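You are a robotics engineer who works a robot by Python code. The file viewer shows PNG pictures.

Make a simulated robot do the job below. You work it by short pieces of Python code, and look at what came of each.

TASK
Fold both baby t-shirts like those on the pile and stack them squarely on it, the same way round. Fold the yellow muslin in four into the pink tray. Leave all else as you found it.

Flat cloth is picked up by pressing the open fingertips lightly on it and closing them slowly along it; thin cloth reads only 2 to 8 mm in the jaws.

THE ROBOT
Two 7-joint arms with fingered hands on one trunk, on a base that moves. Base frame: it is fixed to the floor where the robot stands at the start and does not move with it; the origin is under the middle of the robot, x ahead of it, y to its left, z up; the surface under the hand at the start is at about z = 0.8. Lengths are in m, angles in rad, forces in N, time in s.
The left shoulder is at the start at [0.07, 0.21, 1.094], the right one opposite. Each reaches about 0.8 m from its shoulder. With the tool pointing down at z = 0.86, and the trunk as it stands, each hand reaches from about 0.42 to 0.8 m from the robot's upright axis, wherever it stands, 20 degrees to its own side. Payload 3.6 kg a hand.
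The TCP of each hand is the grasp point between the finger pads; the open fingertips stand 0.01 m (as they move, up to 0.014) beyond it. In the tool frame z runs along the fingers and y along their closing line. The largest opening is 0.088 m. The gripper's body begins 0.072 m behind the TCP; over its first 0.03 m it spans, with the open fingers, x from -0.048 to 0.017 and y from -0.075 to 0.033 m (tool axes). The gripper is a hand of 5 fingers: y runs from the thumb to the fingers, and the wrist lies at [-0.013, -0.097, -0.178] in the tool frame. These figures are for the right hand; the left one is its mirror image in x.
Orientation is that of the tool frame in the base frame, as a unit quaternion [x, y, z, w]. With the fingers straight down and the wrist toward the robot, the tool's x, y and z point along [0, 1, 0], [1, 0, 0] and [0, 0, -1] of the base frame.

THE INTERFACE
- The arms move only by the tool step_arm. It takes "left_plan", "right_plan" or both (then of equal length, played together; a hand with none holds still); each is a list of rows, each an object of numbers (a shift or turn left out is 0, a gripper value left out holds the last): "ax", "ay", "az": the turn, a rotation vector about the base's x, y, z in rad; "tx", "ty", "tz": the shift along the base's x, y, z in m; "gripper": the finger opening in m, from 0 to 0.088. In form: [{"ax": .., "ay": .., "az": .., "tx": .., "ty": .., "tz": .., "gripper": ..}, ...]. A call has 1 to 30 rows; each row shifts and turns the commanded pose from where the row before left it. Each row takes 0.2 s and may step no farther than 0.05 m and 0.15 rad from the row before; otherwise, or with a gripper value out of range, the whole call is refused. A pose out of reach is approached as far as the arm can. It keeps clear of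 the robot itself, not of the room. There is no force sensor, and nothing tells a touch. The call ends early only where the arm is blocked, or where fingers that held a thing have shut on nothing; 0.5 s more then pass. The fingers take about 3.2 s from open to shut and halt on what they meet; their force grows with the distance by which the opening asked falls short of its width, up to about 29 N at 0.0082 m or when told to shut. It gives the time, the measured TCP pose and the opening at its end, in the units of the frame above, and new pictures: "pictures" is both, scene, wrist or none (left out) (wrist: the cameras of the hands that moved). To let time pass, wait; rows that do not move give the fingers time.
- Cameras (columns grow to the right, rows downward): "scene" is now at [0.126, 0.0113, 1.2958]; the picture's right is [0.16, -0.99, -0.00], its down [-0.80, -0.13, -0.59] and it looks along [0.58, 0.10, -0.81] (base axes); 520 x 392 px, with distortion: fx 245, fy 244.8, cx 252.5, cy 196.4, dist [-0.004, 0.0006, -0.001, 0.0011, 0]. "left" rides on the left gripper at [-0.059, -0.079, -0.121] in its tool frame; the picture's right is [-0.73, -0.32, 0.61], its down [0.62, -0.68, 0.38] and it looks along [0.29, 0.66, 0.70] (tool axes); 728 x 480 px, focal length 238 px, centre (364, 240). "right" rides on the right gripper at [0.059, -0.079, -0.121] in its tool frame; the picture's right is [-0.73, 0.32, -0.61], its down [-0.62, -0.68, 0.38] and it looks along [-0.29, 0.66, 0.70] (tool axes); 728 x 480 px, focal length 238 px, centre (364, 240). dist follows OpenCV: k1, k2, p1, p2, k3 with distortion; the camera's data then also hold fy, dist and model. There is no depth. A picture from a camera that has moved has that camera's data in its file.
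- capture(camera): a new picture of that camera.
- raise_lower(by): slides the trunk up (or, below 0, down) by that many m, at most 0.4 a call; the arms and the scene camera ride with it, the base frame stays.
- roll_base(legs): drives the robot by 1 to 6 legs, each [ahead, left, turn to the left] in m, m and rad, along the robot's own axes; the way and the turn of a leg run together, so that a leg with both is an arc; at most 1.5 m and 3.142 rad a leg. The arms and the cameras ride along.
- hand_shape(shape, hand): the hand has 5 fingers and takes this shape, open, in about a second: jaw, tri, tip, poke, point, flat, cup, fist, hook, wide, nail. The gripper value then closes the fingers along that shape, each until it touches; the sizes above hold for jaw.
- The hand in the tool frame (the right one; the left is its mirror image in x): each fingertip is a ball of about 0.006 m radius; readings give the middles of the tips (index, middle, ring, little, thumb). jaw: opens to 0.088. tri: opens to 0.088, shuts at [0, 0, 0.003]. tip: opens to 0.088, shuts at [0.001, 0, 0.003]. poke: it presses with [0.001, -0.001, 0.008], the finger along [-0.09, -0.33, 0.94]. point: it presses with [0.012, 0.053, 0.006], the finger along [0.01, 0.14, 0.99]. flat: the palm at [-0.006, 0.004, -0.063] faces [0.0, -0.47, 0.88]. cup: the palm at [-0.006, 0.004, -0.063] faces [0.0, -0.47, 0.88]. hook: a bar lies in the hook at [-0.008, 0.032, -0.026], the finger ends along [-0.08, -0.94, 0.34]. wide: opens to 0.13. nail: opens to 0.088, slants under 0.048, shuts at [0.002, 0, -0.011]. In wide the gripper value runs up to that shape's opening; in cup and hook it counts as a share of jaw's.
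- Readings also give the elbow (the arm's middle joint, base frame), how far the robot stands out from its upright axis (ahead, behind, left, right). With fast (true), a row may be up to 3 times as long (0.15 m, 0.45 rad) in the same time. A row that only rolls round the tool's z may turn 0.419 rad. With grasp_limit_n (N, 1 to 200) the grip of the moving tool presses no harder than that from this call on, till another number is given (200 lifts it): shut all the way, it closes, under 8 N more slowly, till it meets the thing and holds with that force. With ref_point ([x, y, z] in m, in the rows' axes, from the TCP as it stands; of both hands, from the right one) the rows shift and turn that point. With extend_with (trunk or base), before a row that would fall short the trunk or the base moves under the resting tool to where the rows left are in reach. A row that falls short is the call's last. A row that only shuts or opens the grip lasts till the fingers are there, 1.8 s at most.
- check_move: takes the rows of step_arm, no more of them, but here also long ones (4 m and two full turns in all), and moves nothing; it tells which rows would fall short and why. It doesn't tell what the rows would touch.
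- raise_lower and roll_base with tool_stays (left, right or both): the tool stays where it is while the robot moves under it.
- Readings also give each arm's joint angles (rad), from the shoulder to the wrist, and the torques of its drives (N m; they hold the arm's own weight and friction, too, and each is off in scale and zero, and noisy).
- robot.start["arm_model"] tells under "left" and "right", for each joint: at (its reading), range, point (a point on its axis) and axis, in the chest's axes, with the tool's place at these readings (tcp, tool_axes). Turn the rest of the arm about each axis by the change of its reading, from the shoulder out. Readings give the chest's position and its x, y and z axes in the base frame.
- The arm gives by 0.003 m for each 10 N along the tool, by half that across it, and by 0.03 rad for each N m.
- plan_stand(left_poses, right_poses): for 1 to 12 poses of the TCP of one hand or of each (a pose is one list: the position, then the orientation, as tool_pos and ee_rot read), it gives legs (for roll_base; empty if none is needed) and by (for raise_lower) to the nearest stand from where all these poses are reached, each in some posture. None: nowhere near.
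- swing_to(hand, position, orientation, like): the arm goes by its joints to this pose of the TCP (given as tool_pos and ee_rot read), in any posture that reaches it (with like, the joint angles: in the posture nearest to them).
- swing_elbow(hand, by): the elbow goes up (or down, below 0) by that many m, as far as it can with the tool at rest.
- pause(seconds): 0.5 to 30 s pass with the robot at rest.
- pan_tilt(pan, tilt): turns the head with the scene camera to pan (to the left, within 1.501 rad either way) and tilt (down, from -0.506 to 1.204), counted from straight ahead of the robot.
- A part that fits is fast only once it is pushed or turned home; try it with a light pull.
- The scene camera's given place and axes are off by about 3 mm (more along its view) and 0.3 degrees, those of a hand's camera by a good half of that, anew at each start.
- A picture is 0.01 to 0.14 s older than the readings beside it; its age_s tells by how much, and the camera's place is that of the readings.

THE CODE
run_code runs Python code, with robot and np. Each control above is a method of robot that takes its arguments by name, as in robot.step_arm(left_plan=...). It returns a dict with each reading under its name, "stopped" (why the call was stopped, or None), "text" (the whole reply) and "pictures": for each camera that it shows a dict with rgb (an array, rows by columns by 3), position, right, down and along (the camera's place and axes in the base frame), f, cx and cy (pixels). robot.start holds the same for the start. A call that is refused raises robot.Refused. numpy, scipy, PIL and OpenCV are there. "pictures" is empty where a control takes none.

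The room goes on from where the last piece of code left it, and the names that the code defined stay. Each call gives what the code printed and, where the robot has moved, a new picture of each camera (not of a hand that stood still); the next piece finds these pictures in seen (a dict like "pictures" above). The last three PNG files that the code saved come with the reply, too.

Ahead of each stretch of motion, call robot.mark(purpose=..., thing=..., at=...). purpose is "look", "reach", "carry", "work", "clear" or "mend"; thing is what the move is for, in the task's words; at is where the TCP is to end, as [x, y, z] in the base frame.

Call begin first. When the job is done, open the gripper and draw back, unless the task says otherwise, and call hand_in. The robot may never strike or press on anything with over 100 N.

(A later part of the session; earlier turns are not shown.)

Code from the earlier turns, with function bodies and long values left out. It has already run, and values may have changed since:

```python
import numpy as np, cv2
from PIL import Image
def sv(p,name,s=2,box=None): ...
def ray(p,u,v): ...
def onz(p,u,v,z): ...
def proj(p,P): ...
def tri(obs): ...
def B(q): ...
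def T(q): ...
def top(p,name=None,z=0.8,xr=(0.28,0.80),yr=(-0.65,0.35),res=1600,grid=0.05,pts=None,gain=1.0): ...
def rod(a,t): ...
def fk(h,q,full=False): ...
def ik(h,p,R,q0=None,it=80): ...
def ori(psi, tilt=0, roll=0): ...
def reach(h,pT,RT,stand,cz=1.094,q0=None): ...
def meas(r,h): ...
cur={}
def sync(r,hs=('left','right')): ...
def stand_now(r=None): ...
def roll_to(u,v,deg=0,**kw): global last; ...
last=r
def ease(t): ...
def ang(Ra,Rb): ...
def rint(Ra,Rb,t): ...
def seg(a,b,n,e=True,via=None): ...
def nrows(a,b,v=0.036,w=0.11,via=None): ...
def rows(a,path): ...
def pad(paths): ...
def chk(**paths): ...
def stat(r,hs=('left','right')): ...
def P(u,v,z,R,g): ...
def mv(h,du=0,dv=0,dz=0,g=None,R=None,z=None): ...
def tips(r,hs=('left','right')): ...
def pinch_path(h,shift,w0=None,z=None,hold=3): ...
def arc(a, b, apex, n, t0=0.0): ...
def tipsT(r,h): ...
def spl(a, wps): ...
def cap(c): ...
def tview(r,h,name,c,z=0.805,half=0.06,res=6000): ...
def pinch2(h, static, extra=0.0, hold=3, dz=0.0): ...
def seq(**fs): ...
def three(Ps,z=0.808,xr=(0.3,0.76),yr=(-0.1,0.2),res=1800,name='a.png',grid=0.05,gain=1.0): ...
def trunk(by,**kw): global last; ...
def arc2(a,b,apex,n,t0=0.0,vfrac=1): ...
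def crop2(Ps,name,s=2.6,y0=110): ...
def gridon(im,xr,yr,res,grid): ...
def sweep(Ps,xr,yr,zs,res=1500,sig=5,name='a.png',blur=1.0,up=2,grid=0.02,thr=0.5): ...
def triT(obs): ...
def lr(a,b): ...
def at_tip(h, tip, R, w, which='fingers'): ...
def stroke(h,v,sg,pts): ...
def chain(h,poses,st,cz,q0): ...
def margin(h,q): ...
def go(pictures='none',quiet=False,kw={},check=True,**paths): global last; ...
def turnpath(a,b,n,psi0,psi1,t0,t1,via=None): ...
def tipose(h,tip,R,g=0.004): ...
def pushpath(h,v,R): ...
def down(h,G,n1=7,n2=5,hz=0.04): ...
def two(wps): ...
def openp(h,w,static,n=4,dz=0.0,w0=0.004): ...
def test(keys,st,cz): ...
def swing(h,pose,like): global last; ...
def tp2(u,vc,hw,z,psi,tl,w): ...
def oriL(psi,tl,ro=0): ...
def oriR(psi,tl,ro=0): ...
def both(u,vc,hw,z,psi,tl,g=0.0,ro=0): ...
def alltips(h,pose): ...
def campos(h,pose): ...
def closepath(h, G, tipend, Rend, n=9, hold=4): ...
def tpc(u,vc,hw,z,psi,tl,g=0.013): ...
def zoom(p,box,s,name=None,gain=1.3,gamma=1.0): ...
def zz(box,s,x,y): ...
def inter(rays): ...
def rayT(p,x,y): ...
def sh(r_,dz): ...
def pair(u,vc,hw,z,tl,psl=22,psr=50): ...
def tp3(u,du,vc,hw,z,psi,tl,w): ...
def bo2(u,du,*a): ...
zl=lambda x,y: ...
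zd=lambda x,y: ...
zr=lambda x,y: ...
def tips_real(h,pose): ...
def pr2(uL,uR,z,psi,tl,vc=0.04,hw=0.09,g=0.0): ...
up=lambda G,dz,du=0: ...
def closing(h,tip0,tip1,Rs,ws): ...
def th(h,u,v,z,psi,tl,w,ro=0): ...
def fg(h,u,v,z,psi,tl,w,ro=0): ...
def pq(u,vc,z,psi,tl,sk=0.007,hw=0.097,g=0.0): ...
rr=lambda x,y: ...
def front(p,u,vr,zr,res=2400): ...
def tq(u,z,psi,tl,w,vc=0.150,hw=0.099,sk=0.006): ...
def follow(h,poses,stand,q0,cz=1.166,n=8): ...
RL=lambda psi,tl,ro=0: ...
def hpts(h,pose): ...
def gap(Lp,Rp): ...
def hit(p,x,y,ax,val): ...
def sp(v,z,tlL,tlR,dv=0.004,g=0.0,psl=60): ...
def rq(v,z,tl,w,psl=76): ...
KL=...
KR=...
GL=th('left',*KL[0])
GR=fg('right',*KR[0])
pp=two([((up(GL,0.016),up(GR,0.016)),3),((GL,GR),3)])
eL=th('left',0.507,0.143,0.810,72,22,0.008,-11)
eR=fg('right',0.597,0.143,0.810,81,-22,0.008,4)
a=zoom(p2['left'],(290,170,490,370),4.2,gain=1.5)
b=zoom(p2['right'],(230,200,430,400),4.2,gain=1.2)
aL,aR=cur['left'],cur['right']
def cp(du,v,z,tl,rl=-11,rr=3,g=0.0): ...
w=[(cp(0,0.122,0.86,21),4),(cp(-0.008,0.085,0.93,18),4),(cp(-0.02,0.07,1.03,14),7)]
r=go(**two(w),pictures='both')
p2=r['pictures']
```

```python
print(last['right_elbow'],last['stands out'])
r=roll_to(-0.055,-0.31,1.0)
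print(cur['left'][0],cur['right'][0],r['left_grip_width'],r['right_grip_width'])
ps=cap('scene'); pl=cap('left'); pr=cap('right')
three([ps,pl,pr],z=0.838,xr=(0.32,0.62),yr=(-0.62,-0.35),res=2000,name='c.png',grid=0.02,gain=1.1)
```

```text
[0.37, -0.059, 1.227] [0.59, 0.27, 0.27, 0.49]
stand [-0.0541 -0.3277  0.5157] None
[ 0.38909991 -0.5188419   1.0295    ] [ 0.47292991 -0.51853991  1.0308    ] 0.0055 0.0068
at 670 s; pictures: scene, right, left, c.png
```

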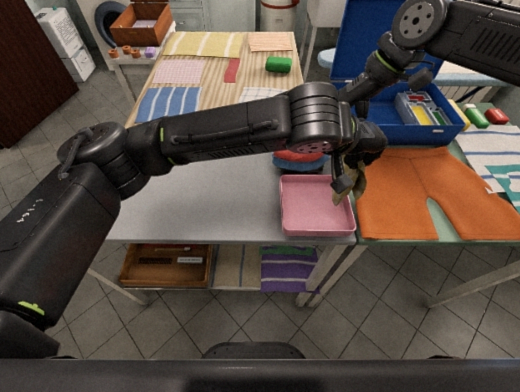

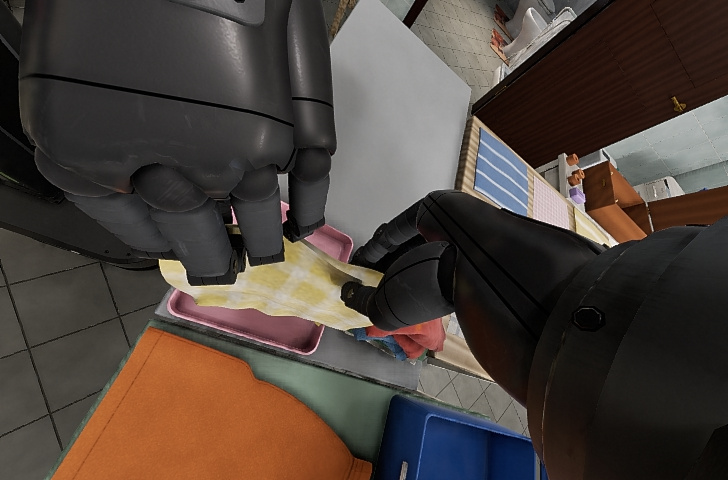

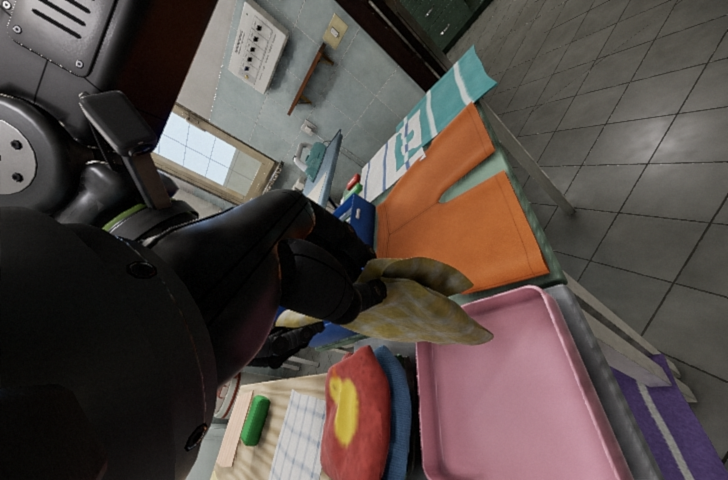

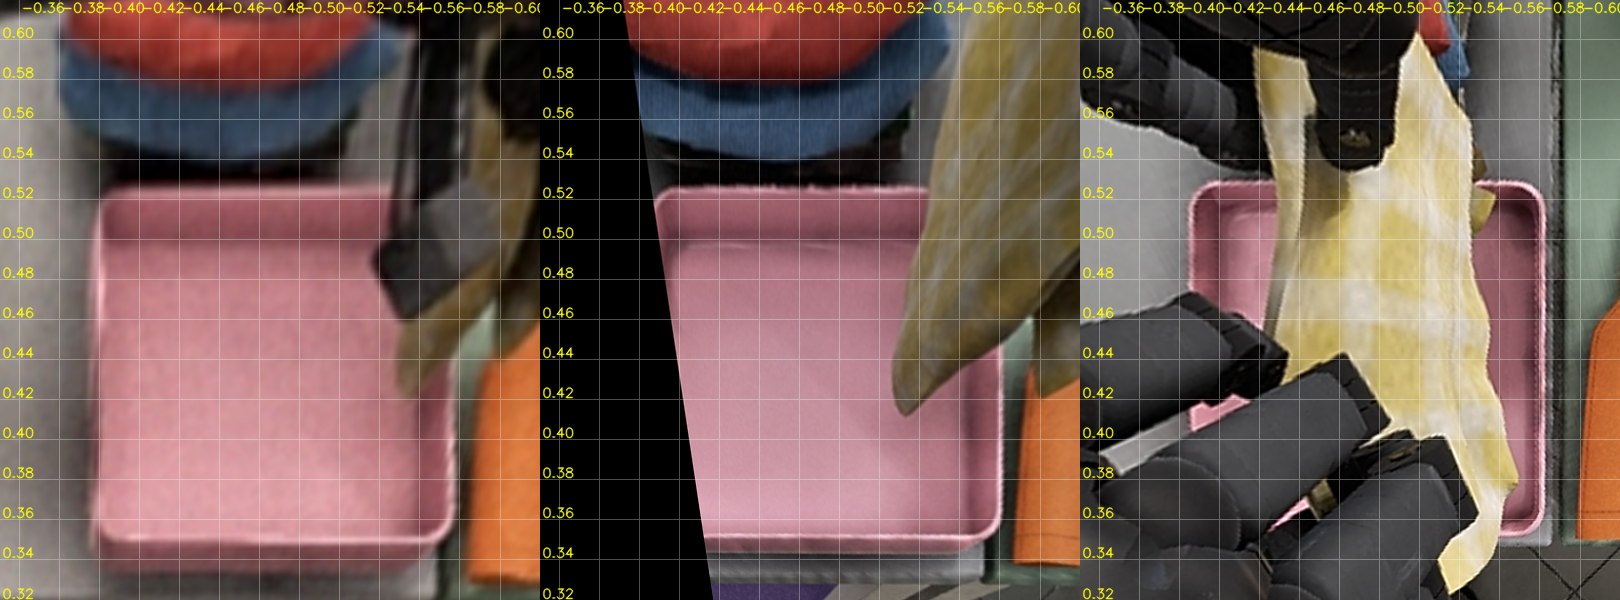

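```python
s1_=proj(ps,B([0.418,-0.555,0.838])); s2_=proj(ps,B([0.44,-0.603,0.838]))
print(triT([(pl,493,335),(ps,*s1_)]),triT([(pl,473,284),(ps,*s2_)]))
a=zoom(pl,(260,230,520,370),5,gain=1.5)
Image.fromarray(a).save('a.png'); zoom(pr,(140,200,440,370),5,'b.png',gain=1.0); zoom(ps,(310,110,400,220),9,'c.png',gain=1.4)
```

```text
(array([ 0.3746, -0.5198,  0.9088]), np.float64(6.9)) (array([ 0.3731, -0.5524,  0.9326]), np.float64(1.5))
at 670 s; pictures: a.png, b.png, c.png
```

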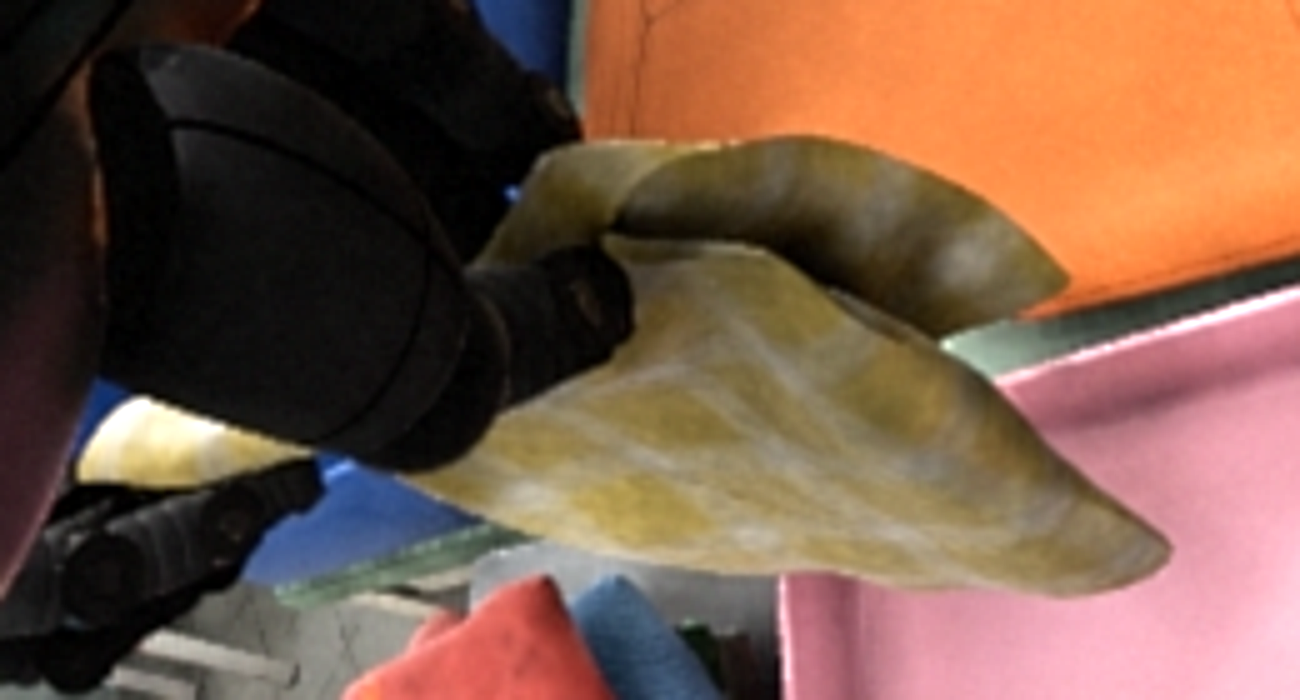

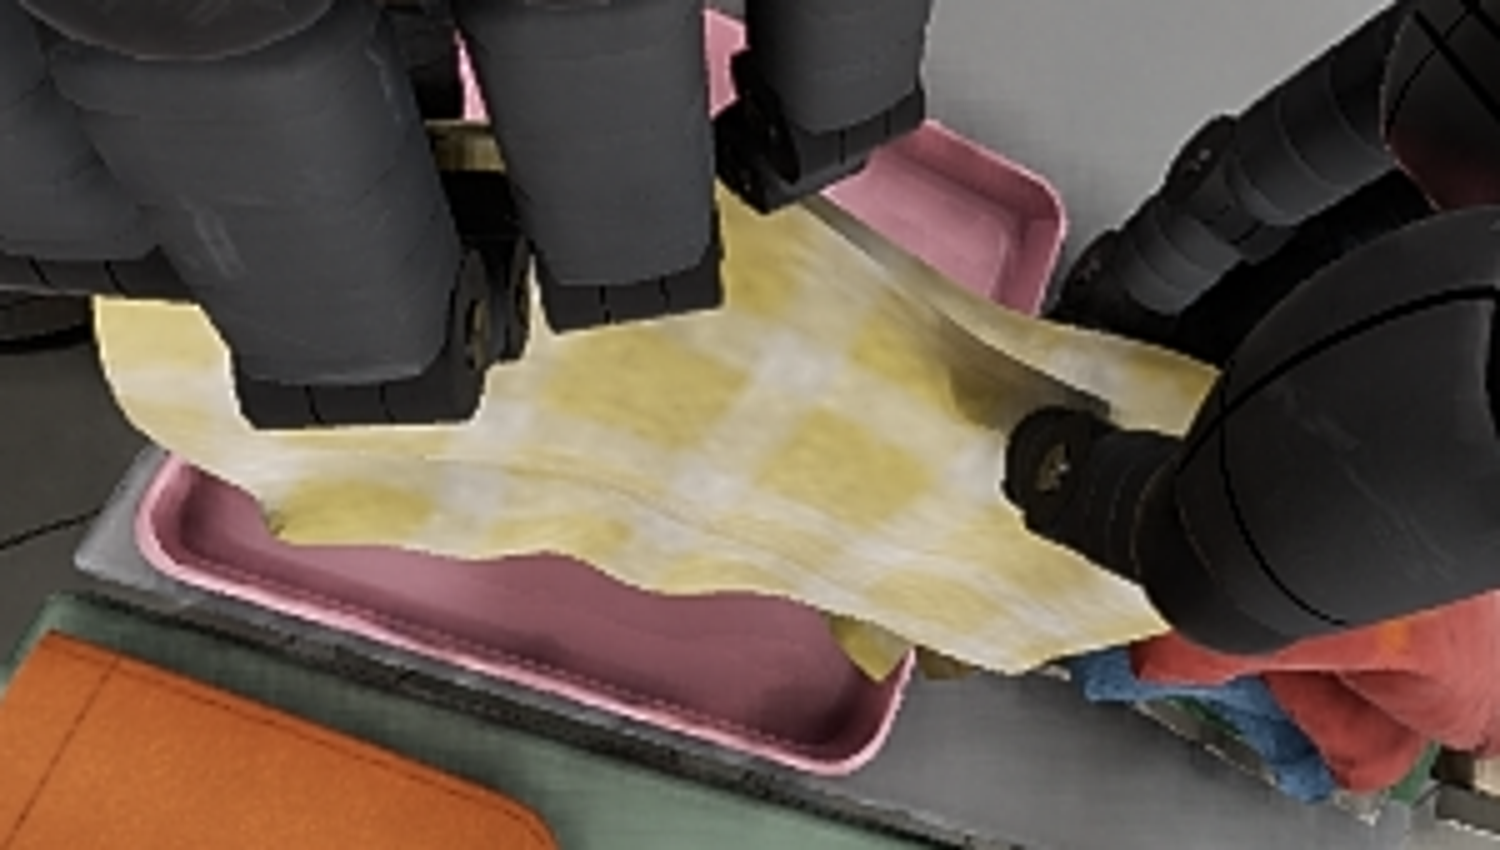

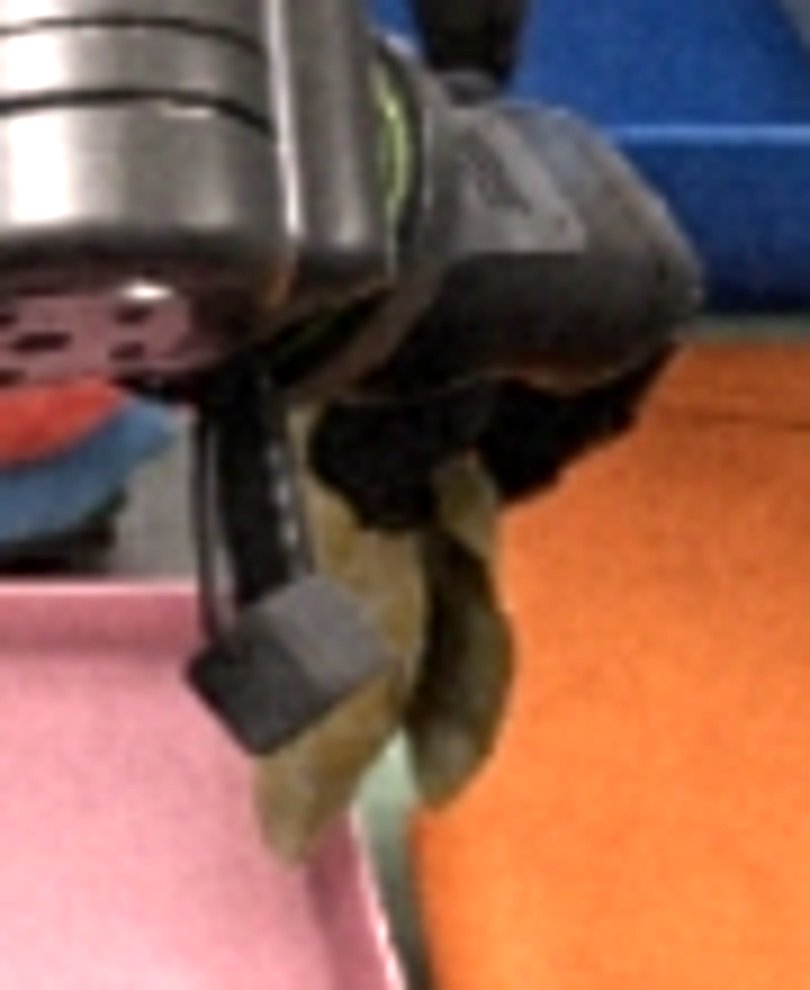

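```python
def ct(v,z,tl,rl=-9,rr=1,g=0.0): return P(0.388,v,z,oriL(70,tl,rl),g),P(0.4725,v+0.001,z+0.001,oriR(79,-tl,rr),g)
w=[(ct(-0.550,0.98,15),4),(ct(-0.555,0.936,17),4),(ct(-0.525,0.917,19),3),(ct(-0.485,0.893,19),3),(ct(-0.453,0.863,16),3),(ct(-0.443,0.846,12),3)]
pp=two(w); print(min(gap(a,b)[0] for a,b in zip(pp['left'],pp['right'])))
robot.mark(purpose='carry',thing='yellow muslin',at=B([0.4725,-0.443,0.822]).tolist())
r=go(**pp,pictures='both'); p2=r['pictures']; print(r['left_joint angles'],r['right_joint angles'])
three([p2['scene'],p2['left'],p2['right']],z=0.812,xr=(0.32,0.56),yr=(-0.61,-0.37),res=2300,name='c.png',grid=0.02,gain=1.1)
```

```text
0.0229
left p [ 0.3879 -0.4442  0.8462] err mm [-0.1 -1.2  0.2] ang 0.004 w 0.0055 tq [11.47, -1.54, 5.05, 3.19, -0.06, 0.5, 0.07]
right p [ 0.4714 -0.4436  0.847 ] err mm [-1.1 -1.6  0. ] ang 0.004 w 0.0068 tq [14.98, -0.13, 7.13, 0.45, 0.03, 0.53, -0.03]
[1.052, 0.344, -1.536, 1.824, 0.616, -0.775, 0.394] [1.525, 0.641, -1.899, 1.508, 1.84, -0.848, -0.632]
at 675 s; pictures: scene, right, left, c.png
```

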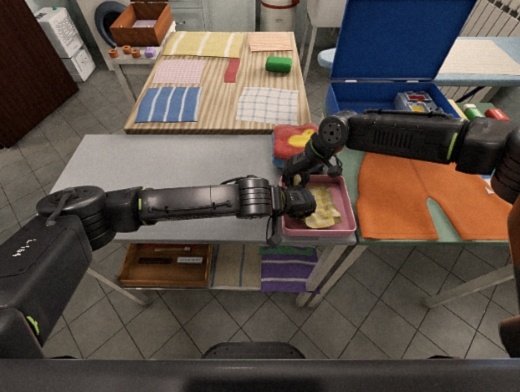

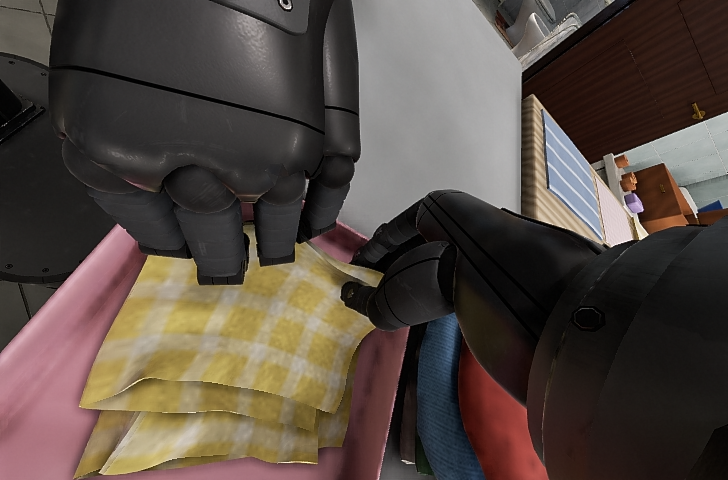

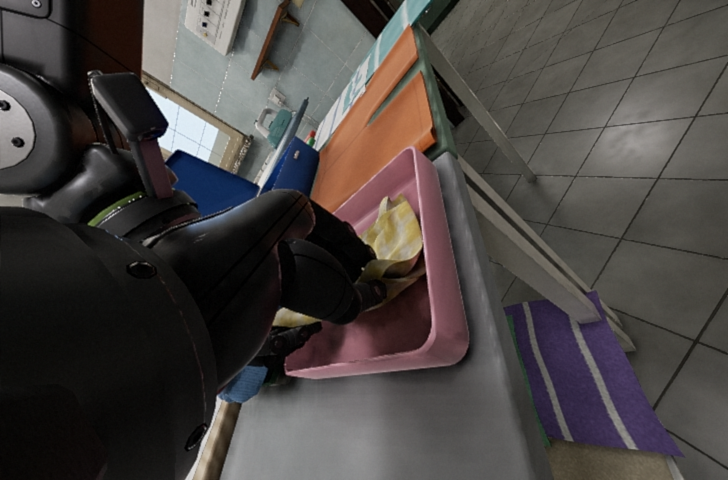

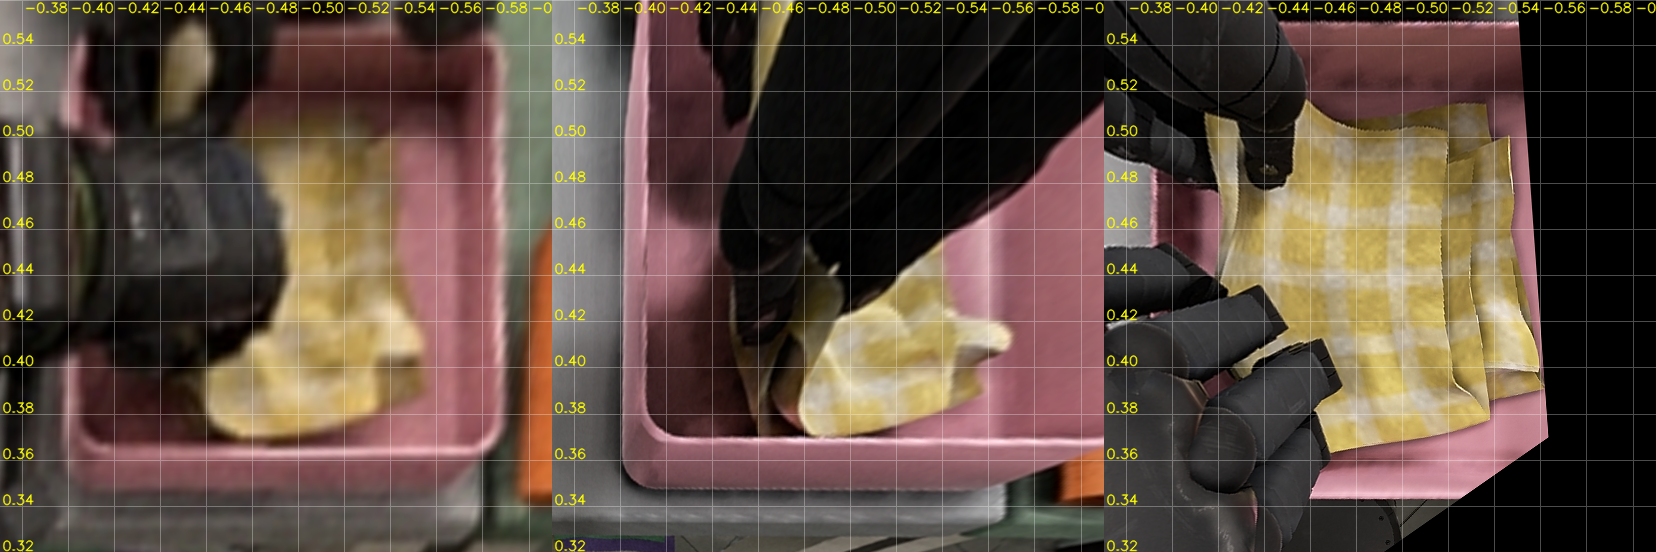

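```python
print(cur)
Ps={c:cap(c) for c in ['scene','left','right']}
print({k:(type(v), list(v.keys()) if isinstance(v,dict) else None) for k,v in Ps.items()})
```

```text
{'left': (array([ 0.388, -0.443,  0.846]), array([[ 0.91699939,  0.33454618,  0.21723482],
       [ 0.36837239, -0.91915808, -0.13946398],
       [ 0.153016  ,  0.20791169, -0.96610498]]), 0.0), 'right': (array([ 0.4725, -0.442 ,  0.847 ]), array([[-0.98078532,  0.18663936, -0.05679714],
       [ 0.19434183,  0.96017627, -0.20073061],
       [ 0.01707103, -0.20791169, -0.97799862]]), 0.0)}
{'scene': (<class 'dict'>, ['position', 'right', 'down', 'along', 'f', 'cx', 'cy', 'fy', 'dist', 'model', 'age_s', 'rgb']), 'left': (<class 'dict'>, ['position', 'right', 'down', 'along', 'f', 'cx', 'cy', 'age_s', 'rgb']), 'right': (<class 'dict'>, ['position', 'right', 'down', 'along', 'f', 'cx', 'cy', 'age_s', 'rgb'])}
at 675 s; pictures: none, as the robot has not moved
```

```python
Image.fromarray(Ps['scene']['rgb']).resize((1040,784),Image.BICUBIC).save('s.png')
Image.fromarray(np.vstack([Ps['left']['rgb'],Ps['right']['rgb']])).resize((1092,1440),Image.BICUBIC).save('h.png')
three([Ps['scene'],Ps['left'],Ps['right']],z=0.812,xr=(0.32,0.58),yr=(-0.62,-0.36),res=2200,grid=0.02)
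print(tipsT(last,'left')); print(tipsT(last,'right'))
```

```text
[[ 0.387  -0.4539  0.8448]
 [ 0.3995 -0.4488  0.8462]
 [ 0.4121 -0.4406  0.8495]
 [ 0.4208 -0.4338  0.8625]
 [ 0.3865 -0.4408  0.8442]]
[[ 0.4677 -0.4353  0.8413]
 [ 0.4828 -0.4368  0.8429]
 [ 0.4937 -0.444   0.8449]
 [ 0.5081 -0.444   0.8547]
 [ 0.4696 -0.4474  0.8465]]
at 675 s; pictures: s.png, h.png, a.png
```

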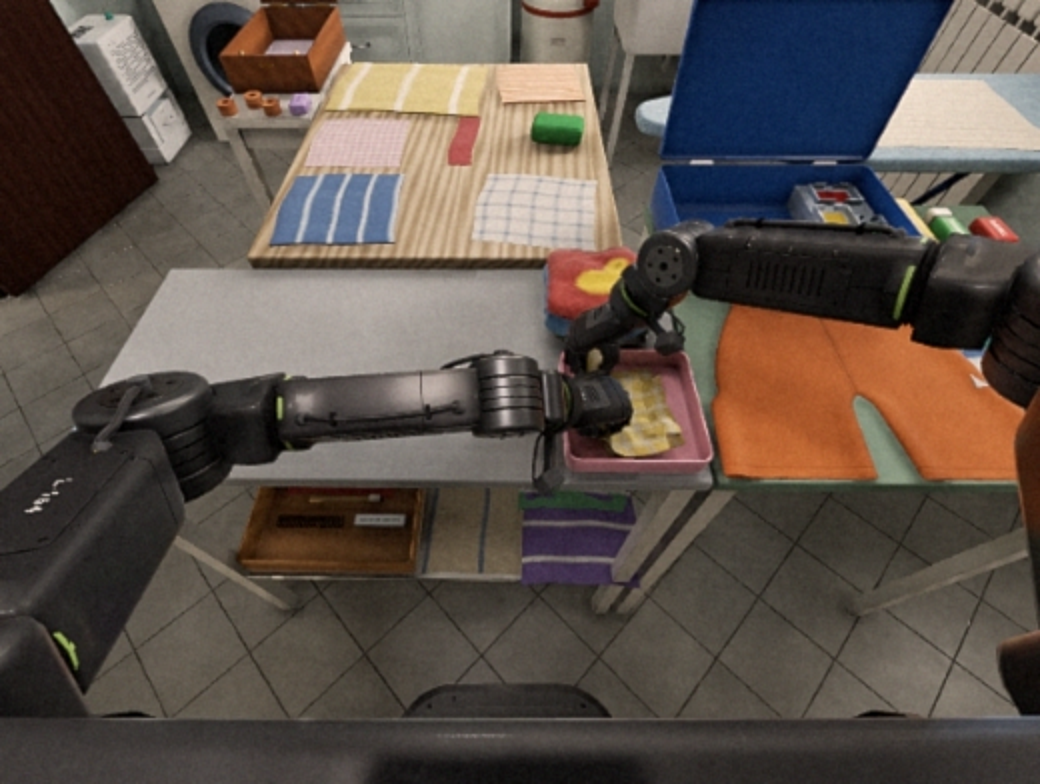

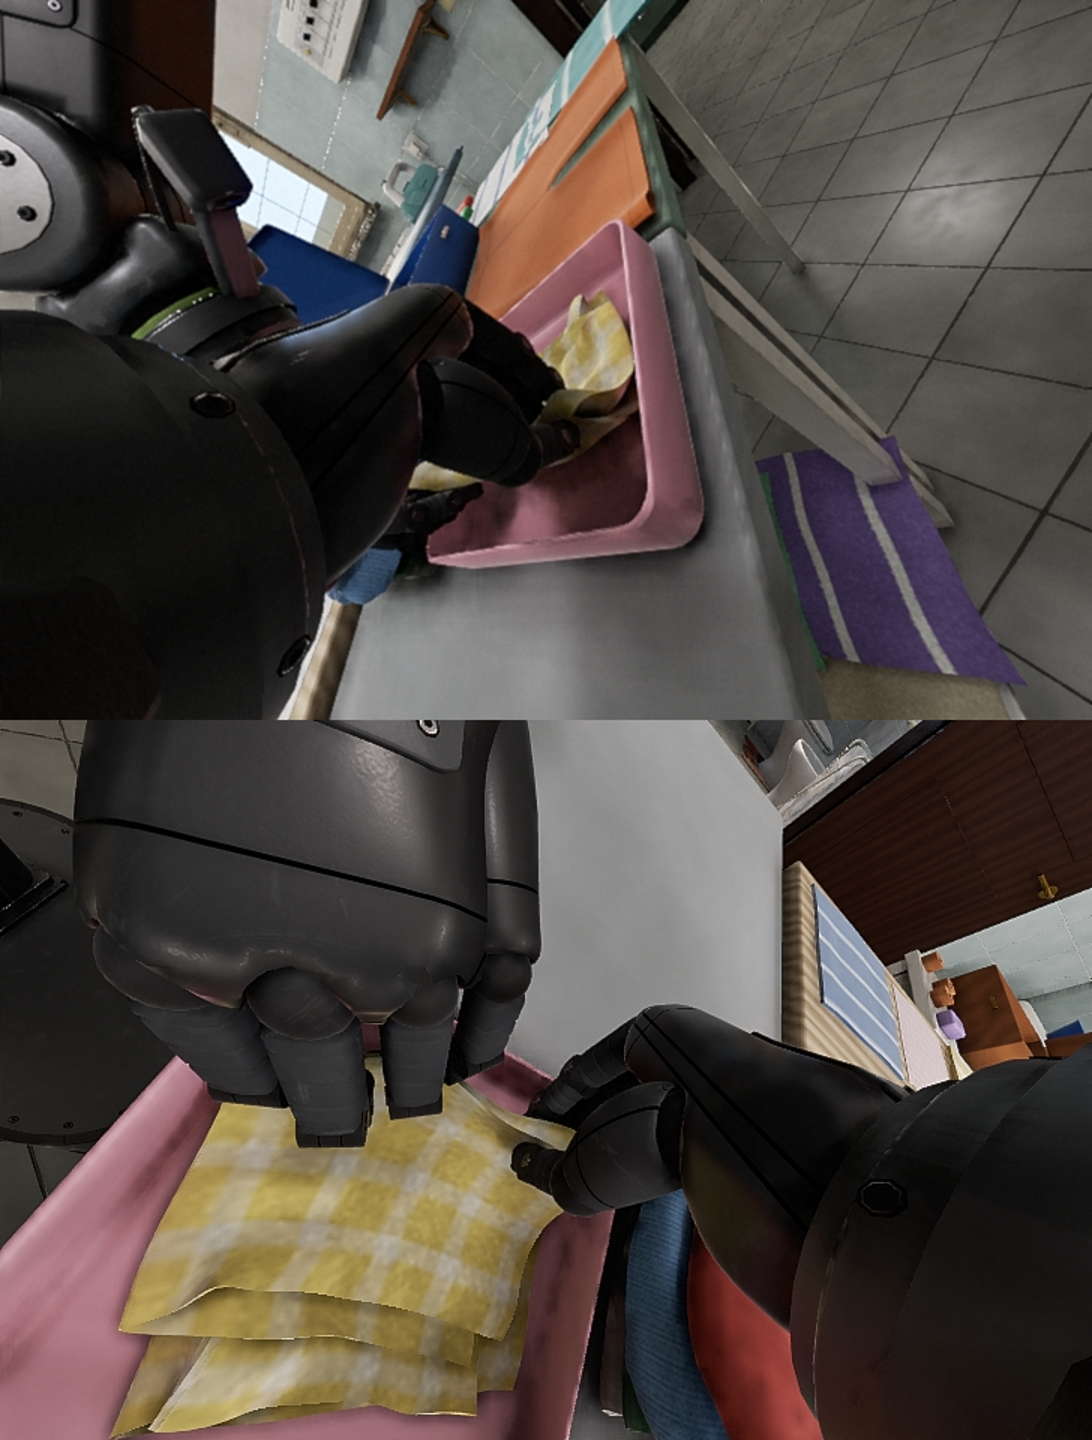

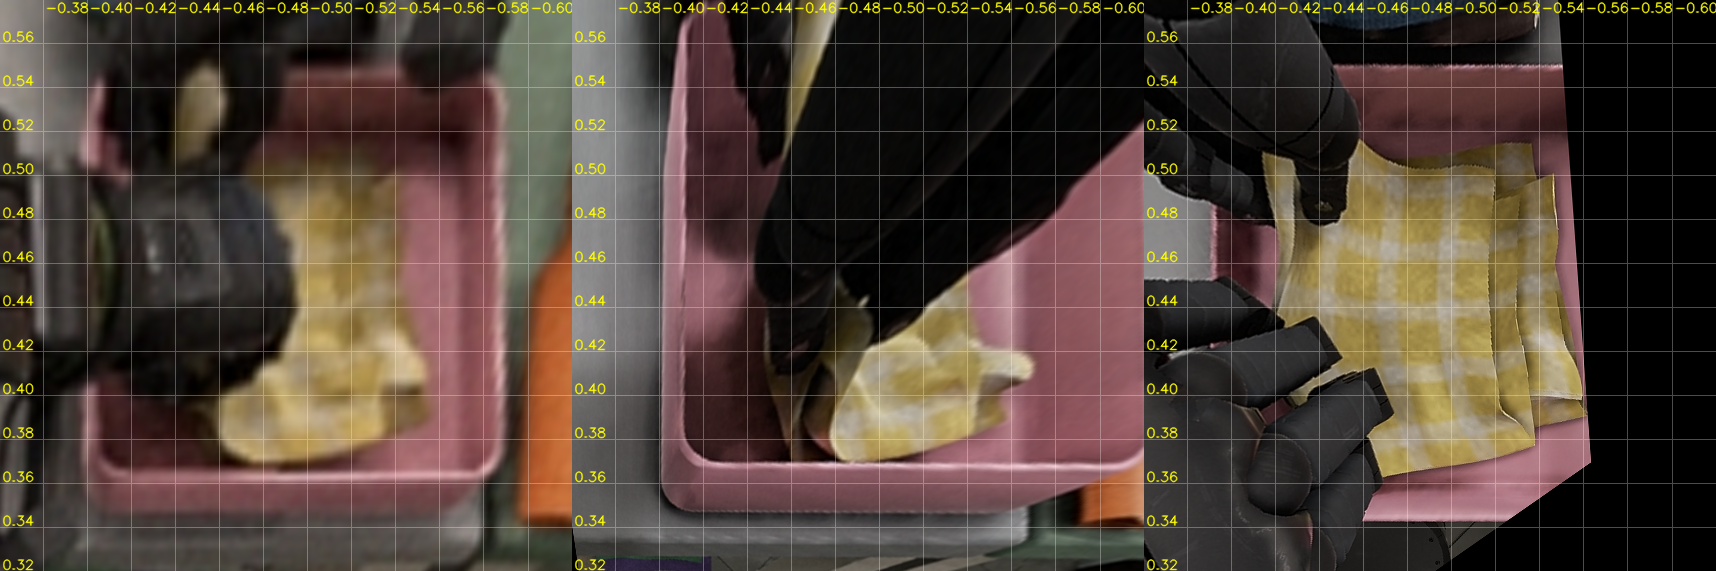

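```python
def rimclear(h,pose):
    a,ra=hpts(h,pose)
    # walls as boxes: (u0,u1,v0,v1)
    walls={'L':(0.349,0.530,-0.408,-0.402),'R':(0.349,0.530,-0.583,-0.577),'N':(0.349,0.355,-0.583,-0.402),'F':(0.524,0.530,-0.583,-0.402)}
    out={}
    for k,(u0,u1,v0,v1) in walls.items():
        q=np.clip(a,[u0,v0,0.8],[u1,v1,0.838]); d=np.linalg.norm(a-q,axis=1)-ra; out[k]=round(d.min(),4)
    out['floor']=round((a[:,2]-ra).min()-0.803,4)
    return out
for v in [-0.435,-0.44,-0.445,-0.45]:
  for z in [0.822,0.817]:
    for tl in [0,6,12]:
        L,R=ct(v,z,tl,g=0.006)
        print(v,z,tl,rimclear('left',L),rimclear('right',R),gap(L,R)[0])
```

```text
-0.435 0.822 0 {'L': np.float64(0.002), 'R': np.float64(0.0998), 'N': np.float64(0.0098), 'F': np.float64(0.0935), 'floor': np.float64(0.0073)} {'L': np.float64(-0.0033), 'R': np.float64(0.1036), 'N': np.float64(0.0976), 'F': np.float64(0.0062), 'floor': np.float64(0.009)} 0.0167
-0.435 0.822 6 {'L': np.float64(-0.0003), 'R': np.float64(0.1034), 'N': np.float64(0.0067), 'F': np.float64(0.0944), 'floor': np.float64(0.0071)} {'L': np.float64(-0.0061), 'R': np.float64(0.1078), 'N': np.float64(0.0988), 'F': np.float64(0.0058), 'floor': np.float64(0.0082)} 0.0195
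-0.435 0.822 12 {'L': np.float64(-0.0027), 'R': np.float64(0.1072), 'N': np.float64(0.0035), 'F': np.float64(0.0952), 'floor': np.float64(0.0062)} {'L': np.float64(-0.007), 'R': np.float64(0.1122), 'N': np.float64(0.1001), 'F': np.float64(0.0049), 'floor': np.float64(0.0073)} 0.0225
-0.435 0.817 0 {'L': np.float64(-0.0004), 'R': np.float64(0.0992), 'N': np.float64(0.0063), 'F': np.float64(0.093), 'floor': np.float64(0.0023)} {'L': np.float64(-0.0045), 'R': np.float64(0.1026), 'N': np.float64(0.0959), 'F': np.float64(0.0055), 'floor': np.float64(0.004)} 0.0167
-0.435 0.817 6 {'L': np.float64(-0.004), 'R': np.float64(0.1027), 'N': np.float64(0.0034), 'F': np.float64(0.0942), 'floor': np.float64(0.0021)} {'L': np.float64(-0.0062), 'R': np.float64(0.1069), 'N': np.float64(0.0979), 'F': np.float64(0.0046), 'floor': np.float64(0.0032)} 0.0195
-0.435 0.817 12 {'L': np.float64(-0.0075), 'R': np.float64(0.1065), 'N': np.float64(0.0008), 'F': np.float64(0.0951), 'floor': np.float64(0.0012)} {'L': np.float64(-0.007), 'R': np.float64(0.1113), 'N': np.float64(0.0991), 'F': np.float64(0.004), 'floor': np.float64(0.0023)} 0.0225
-0.44 0.822 0 {'L': np.float64(0.006), 'R': np.float64(0.0948), 'N': np.float64(0.0098), 'F': np.float64(0.0935), 'floor': np.float64(0.0073)} {'L': np.float64(0.001), 'R': np.float64(0.0987), 'N': np.float64(0.0976), 'F': np.float64(0.0062), 'floor': np.float64(0.009)} 0.0167
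-0.44 0.822 6 {'L': np.float64(0.0019), 'R': np.float64(0.0984), 'N': np.float64(0.0067), 'F': np.float64(0.0944), 'floor': np.float64(0.0071)} {'L': np.float64(-0.0012), 'R': np.float64(0.1029), 'N': np.float64(0.0988), 'F': np.float64(0.0058), 'floor': np.float64(0.0082)} 0.0195
-0.44 0.822 12 {'L': np.float64(-0.0022), 'R': np.float64(0.1023), 'N': np.float64(0.0035), 'F': np.float64(0.0952), 'floor': np.float64(0.0062)} {'L': np.float64(-0.0033), 'R': np.float64(0.1073), 'N': np.float64(0.1001), 'F': np.float64(0.0049), 'floor': np.float64(0.0073)} 0.0225
-0.44 0.817 0 {'L': np.float64(0.0016), 'R': np.float64(0.0943), 'N': np.float64(0.0063), 'F': np.float64(0.093), 'floor': np.float64(0.0023)} {'L': np.float64(-0.0013), 'R': np.float64(0.0977), 'N': np.float64(0.0959), 'F': np.float64(0.0055), 'floor': np.float64(0.004)} 0.0167
-0.44 0.817 6 {'L': np.float64(-0.0027), 'R': np.float64(0.0977), 'N': np.float64(0.0034), 'F': np.float64(0.0942), 'floor': np.float64(0.0021)} {'L': np.float64(-0.005), 'R': np.float64(0.102), 'N': np.float64(0.0979), 'F': np.float64(0.0046), 'floor': np.float64(0.0032)} 0.0195
-0.44 0.817 12 {'L': np.float64(-0.0071), 'R': np.float64(0.1015), 'N': np.float64(0.0008), 'F': np.float64(0.0951), 'floor': np.float64(0.0012)} {'L': np.float64(-0.007), 'R': np.float64(0.1063), 'N': np.float64(0.0991), 'F': np.float64(0.004), 'floor': np.float64(0.0023)} 0.0225
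-0.445 0.822 0 {'L': np.float64(0.0086), 'R': np.float64(0.0899), 'N': np.float64(0.0098), 'F': np.float64(0.0935), 'floor': np.float64(0.0073)} {'L': np.float64(0.0057), 'R': np.float64(0.0938), 'N': np.float64(0.0976), 'F': np.float64(0.0062), 'floor': np.float64(0.009)} 0.0167
-0.445 0.822 6 {'L': np.float64(0.0042), 'R': np.float64(0.0935), 'N': np.float64(0.0067), 'F': np.float64(0.0944), 'floor': np.float64(0.0071)} {'L': np.float64(0.0019), 'R': np.float64(0.098), 'N': np.float64(0.0988), 'F': np.float64(0.0058), 'floor': np.float64(0.0082)} 0.0195
-0.445 0.822 12 {'L': np.float64(-0.0003), 'R': np.float64(0.0974), 'N': np.float64(0.0035), 'F': np.float64(0.0952), 'floor': np.float64(0.0062)} {'L': np.float64(-0.002), 'R': np.float64(0.1024), 'N': np.float64(0.1001), 'F': np.float64(0.0049), 'floor': np.float64(0.0073)} 0.0225
-0.445 0.817 0 {'L': np.float64(0.0048), 'R': np.float64(0.0893), 'N': np.float64(0.0063), 'F': np.float64(0.093), 'floor': np.float64(0.0023)} {'L': np.float64(0.0023), 'R': np.float64(0.0929), 'N': np.float64(0.0959), 'F': np.float64(0.0055), 'floor': np.float64(0.004)} 0.0167
-0.445 0.817 6 {'L': np.float64(0.0003), 'R': np.float64(0.0928), 'N': np.float64(0.0034), 'F': np.float64(0.0942), 'floor': np.float64(0.0021)} {'L': np.float64(-0.0011), 'R': np.float64(0.0971), 'N': np.float64(0.0979), 'F': np.float64(0.0046), 'floor': np.float64(0.0032)} 0.0195
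-0.445 0.817 12 {'L': np.float64(-0.0041), 'R': np.float64(0.0966), 'N': np.float64(0.0008), 'F': np.float64(0.0951), 'floor': np.float64(0.0012)} {'L': np.float64(-0.0042), 'R': np.float64(0.1014), 'N': np.float64(0.0991), 'F': np.float64(0.004), 'floor': np.float64(0.0023)} 0.0225
-0.45 0.822 0 {'L': np.float64(0.0119), 'R': np.float64(0.0849), 'N': np.float64(0.0098), 'F': np.float64(0.0935), 'floor': np.float64(0.0073)} {'L': np.float64(0.0093), 'R': np.float64(0.0888), 'N': np.float64(0.0976), 'F': np.float64(0.0062), 'floor': np.float64(0.009)} 0.0167
-0.45 0.822 6 {'L': np.float64(0.0074), 'R': np.float64(0.0886), 'N': np.float64(0.0067), 'F': np.float64(0.0944), 'floor': np.float64(0.0071)} {'L': np.float64(0.0056), 'R': np.float64(0.0931), 'N': np.float64(0.0988), 'F': np.float64(0.0058), 'floor': np.float64(0.0082)} 0.0195
-0.45 0.822 12 {'L': np.float64(0.0029), 'R': np.float64(0.0925), 'N': np.float64(0.0035), 'F': np.float64(0.0952), 'floor': np.float64(0.0062)} {'L': np.float64(0.0011), 'R': np.float64(0.0975), 'N': np.float64(0.1001), 'F': np.float64(0.0049), 'floor': np.float64(0.0073)} 0.0225
-0.45 0.817 0 {'L': np.float64(0.0087), 'R': np.float64(0.0843), 'N': np.float64(0.0063), 'F': np.float64(0.093), 'floor': np.float64(0.0023)} {'L': np.float64(0.0057), 'R': np.float64(0.088), 'N': np.float64(0.0959), 'F': np.float64(0.0055), 'floor': np.float64(0.004)} 0.0167
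-0.45 0.817 6 {'L': np.float64(0.0042), 'R': np.float64(0.0878), 'N': np.float64(0.0034), 'F': np.float64(0.0942), 'floor': np.float64(0.0021)} {'L': np.float64(0.0011), 'R': np.float64(0.0921), 'N': np.float64(0.0979), 'F': np.float64(0.0046), 'floor': np.float64(0.0032)} 0.0195
-0.45 0.817 12 {'L': np.float64(0.0), 'R': np.float64(0.0916), 'N': np.float64(0.0008), 'F': np.float64(0.0951), 'floor': np.float64(0.0012)} {'L': np.float64(-0.0036), 'R': np.float64(0.0965), 'N': np.float64(0.0991), 'F': np.float64(0.004), 'floor': np.float64(0.0023)} 0.0225
at 675 s; pictures: none, as the robot has not moved
```

```python
zoom(Ps['left'],(260,130,480,400),5,'z1.png',gain=1.5)
# side view: project left camera on plane u=const
def side(p,u,vr=(-0.60,-0.38),zr=(0.79,0.88),res=5000,gain=1.5):
    H=int((zr[1]-zr[0])*res);W=int((vr[1]-vr[0])*res)
    zs=zr[1]-(np.arange(H)+.5)/res; ys=vr[1]-(np.arange(W)+.5)/res
    Z,Y=np.meshgrid(zs,ys,indexing='ij')
    uv=proj(p,B(np.stack([np.full_like(Z,u),Y,Z],-1))).astype(np.float32)
    im=cv2.remap(p['rgb'],uv[...,0],uv[...,1],cv2.INTER_CUBIC); im=np.clip(im*float(gain),0,255).astype(np.uint8)
    ov=im.copy()
    for z in np.arange(0.80,zr[1],0.01):
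        r=int((zr[1]-z)*res); cv2.line(ov,(0,r),(W,r),(255,255,255),1); 
    for y in np.arange(np.ceil(vr[0]*50)/50,vr[1],0.02):
        c=int((vr[1]-y)*res); cv2.line(ov,(c,0),(c,H),(255,255,255),1)
    im=cv2.addWeighted(ov,0.25,im,0.75,0)
    for z in np.arange(0.80,zr[1],0.01):
        cv2.putText(im,'%.2f'%z,(2,int((zr[1]-z)*res)-2),0,0.45,(255,255,0),1,cv2.LINE_AA)
    for y in np.arange(np.ceil(vr[0]*50)/50,vr[1],0.02):
        cv2.putText(im,'%.2f'%y,(int((vr[1]-y)*res)+2,12),0,0.45,(255,255,0),1,cv2.LINE_AA)
    return im
Image.fromarray(side(Ps['left'],0.37)).save('z2.png')
print(T(Ps['left']['position']),T(Ps['right']['position']),T(Ps['scene']['position']))
```

```text
[ 0.28182019 -0.37546455  0.9366    ] [ 0.40741729 -0.48415871  0.9816    ] [ 0.06967935 -0.32736273  1.3674    ]
at 675 s; pictures: z1.png, z2.png
```

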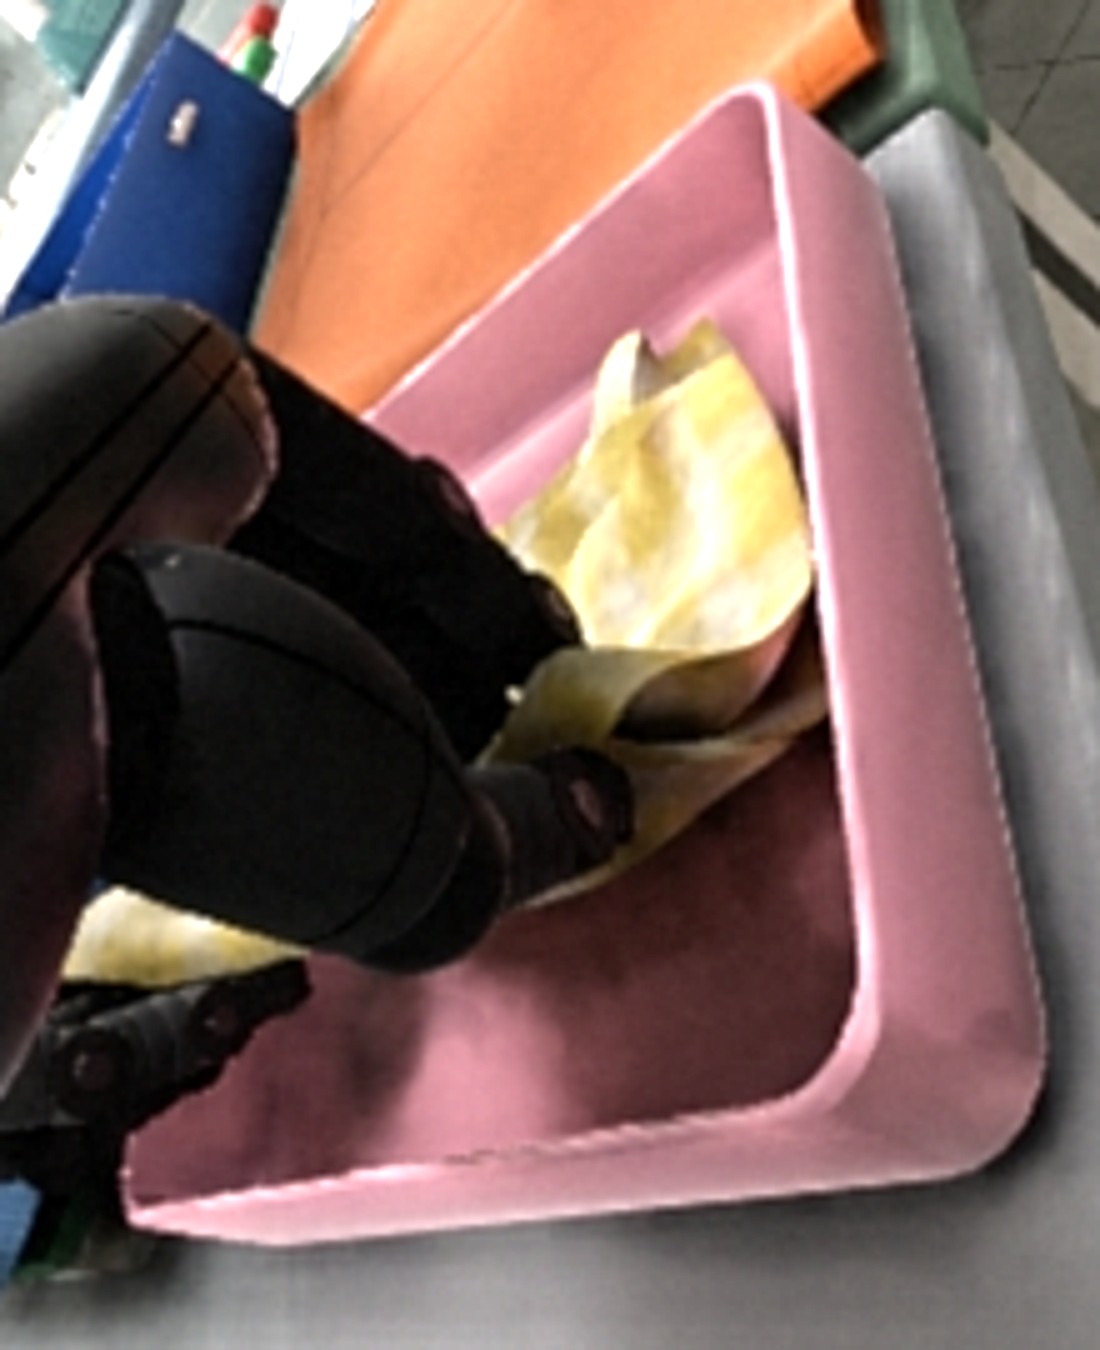

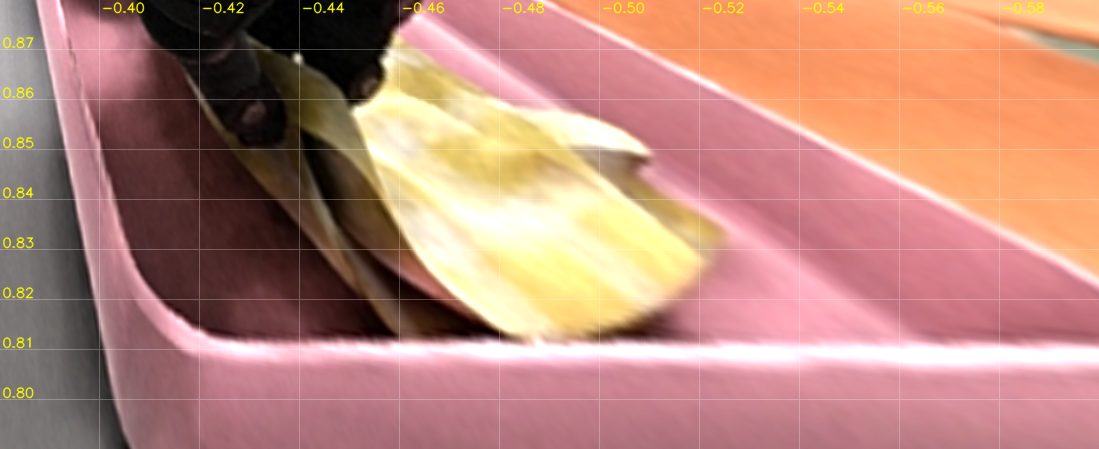

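```python
def ct2(v,z,tl,g,pl=70,pr=79,ul=0.388,ur=0.4725): return P(ul,v,z,oriL(pl,tl,-9),g),P(ur,v+0.001,z+0.001,oriR(pr,-tl,1),g)
A=ct2(-0.446,0.826,5,0.0)
Bp=ct2(-0.456,0.827,5,0.026,pl=73,pr=81,ul=0.389)
C=ct2(-0.450,0.875,8,0.03,pl=76,pr=82,ul=0.387,ur=0.475)
for X in (A,Bp,C):
    print({k:float(x) for k,x in rimclear('left',X[0]).items()},{k:float(x) for k,x in rimclear('right',X[1]).items()},gap(*X)[0])
robot.mark(purpose='carry',thing='yellow muslin, folded in four, into the pink tray',at=B(A[0][0]).tolist())
r=go(**two([(A,6)]),pictures='both')
Ps=r['pictures']
Image.fromarray(np.vstack([zoom(Ps['left'],(200,100,520,400),3),zoom(Ps['right'],(50,180,370,480),3,gain=1.0)])).save('h.png')
three([Ps['scene'],Ps['left'],Ps['right']],z=0.812,xr=(0.32,0.58),yr=(-0.62,-0.36),res=2200,grid=0.02)
```

```text
{'L': 0.0092, 'R': 0.0932, 'N': 0.0105, 'F': 0.0949, 'floor': 0.0114} {'L': 0.0067, 'R': 0.0978, 'N': 0.0996, 'F': 0.0067, 'floor': 0.0124} 0.0194
{'L': 0.0104, 'R': 0.0774, 'N': 0.0108, 'F': 0.0905, 'floor': 0.0114} {'L': 0.0082, 'R': 0.0811, 'N': 0.0996, 'F': 0.0055, 'floor': 0.0124} 0.0167
{'L': 0.0302, 'R': 0.1038, 'N': 0.0336, 'F': 0.1068, 'floor': 0.0581} {'L': 0.0302, 'R': 0.1055, 'N': 0.115, 'F': 0.0348, 'floor': 0.0592} 0.0233
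left p [ 0.3878 -0.4476  0.8264] err mm [-0.2 -1.6  0.4] ang 0.003 w 0.0055 tq [11.93, -1.97, 5.34, 3.1, 0.11, 0.3, 0.14]
right p [ 0.4714 -0.4471  0.8275] err mm [-1.1 -2.1  0.5] ang 0.002 w 0.0066 tq [14.71, 0.36, 7.35, 0.42, 0.1, 0.67, -0.05]
at 677 s; pictures: scene, right, left, h.png, a.png
```

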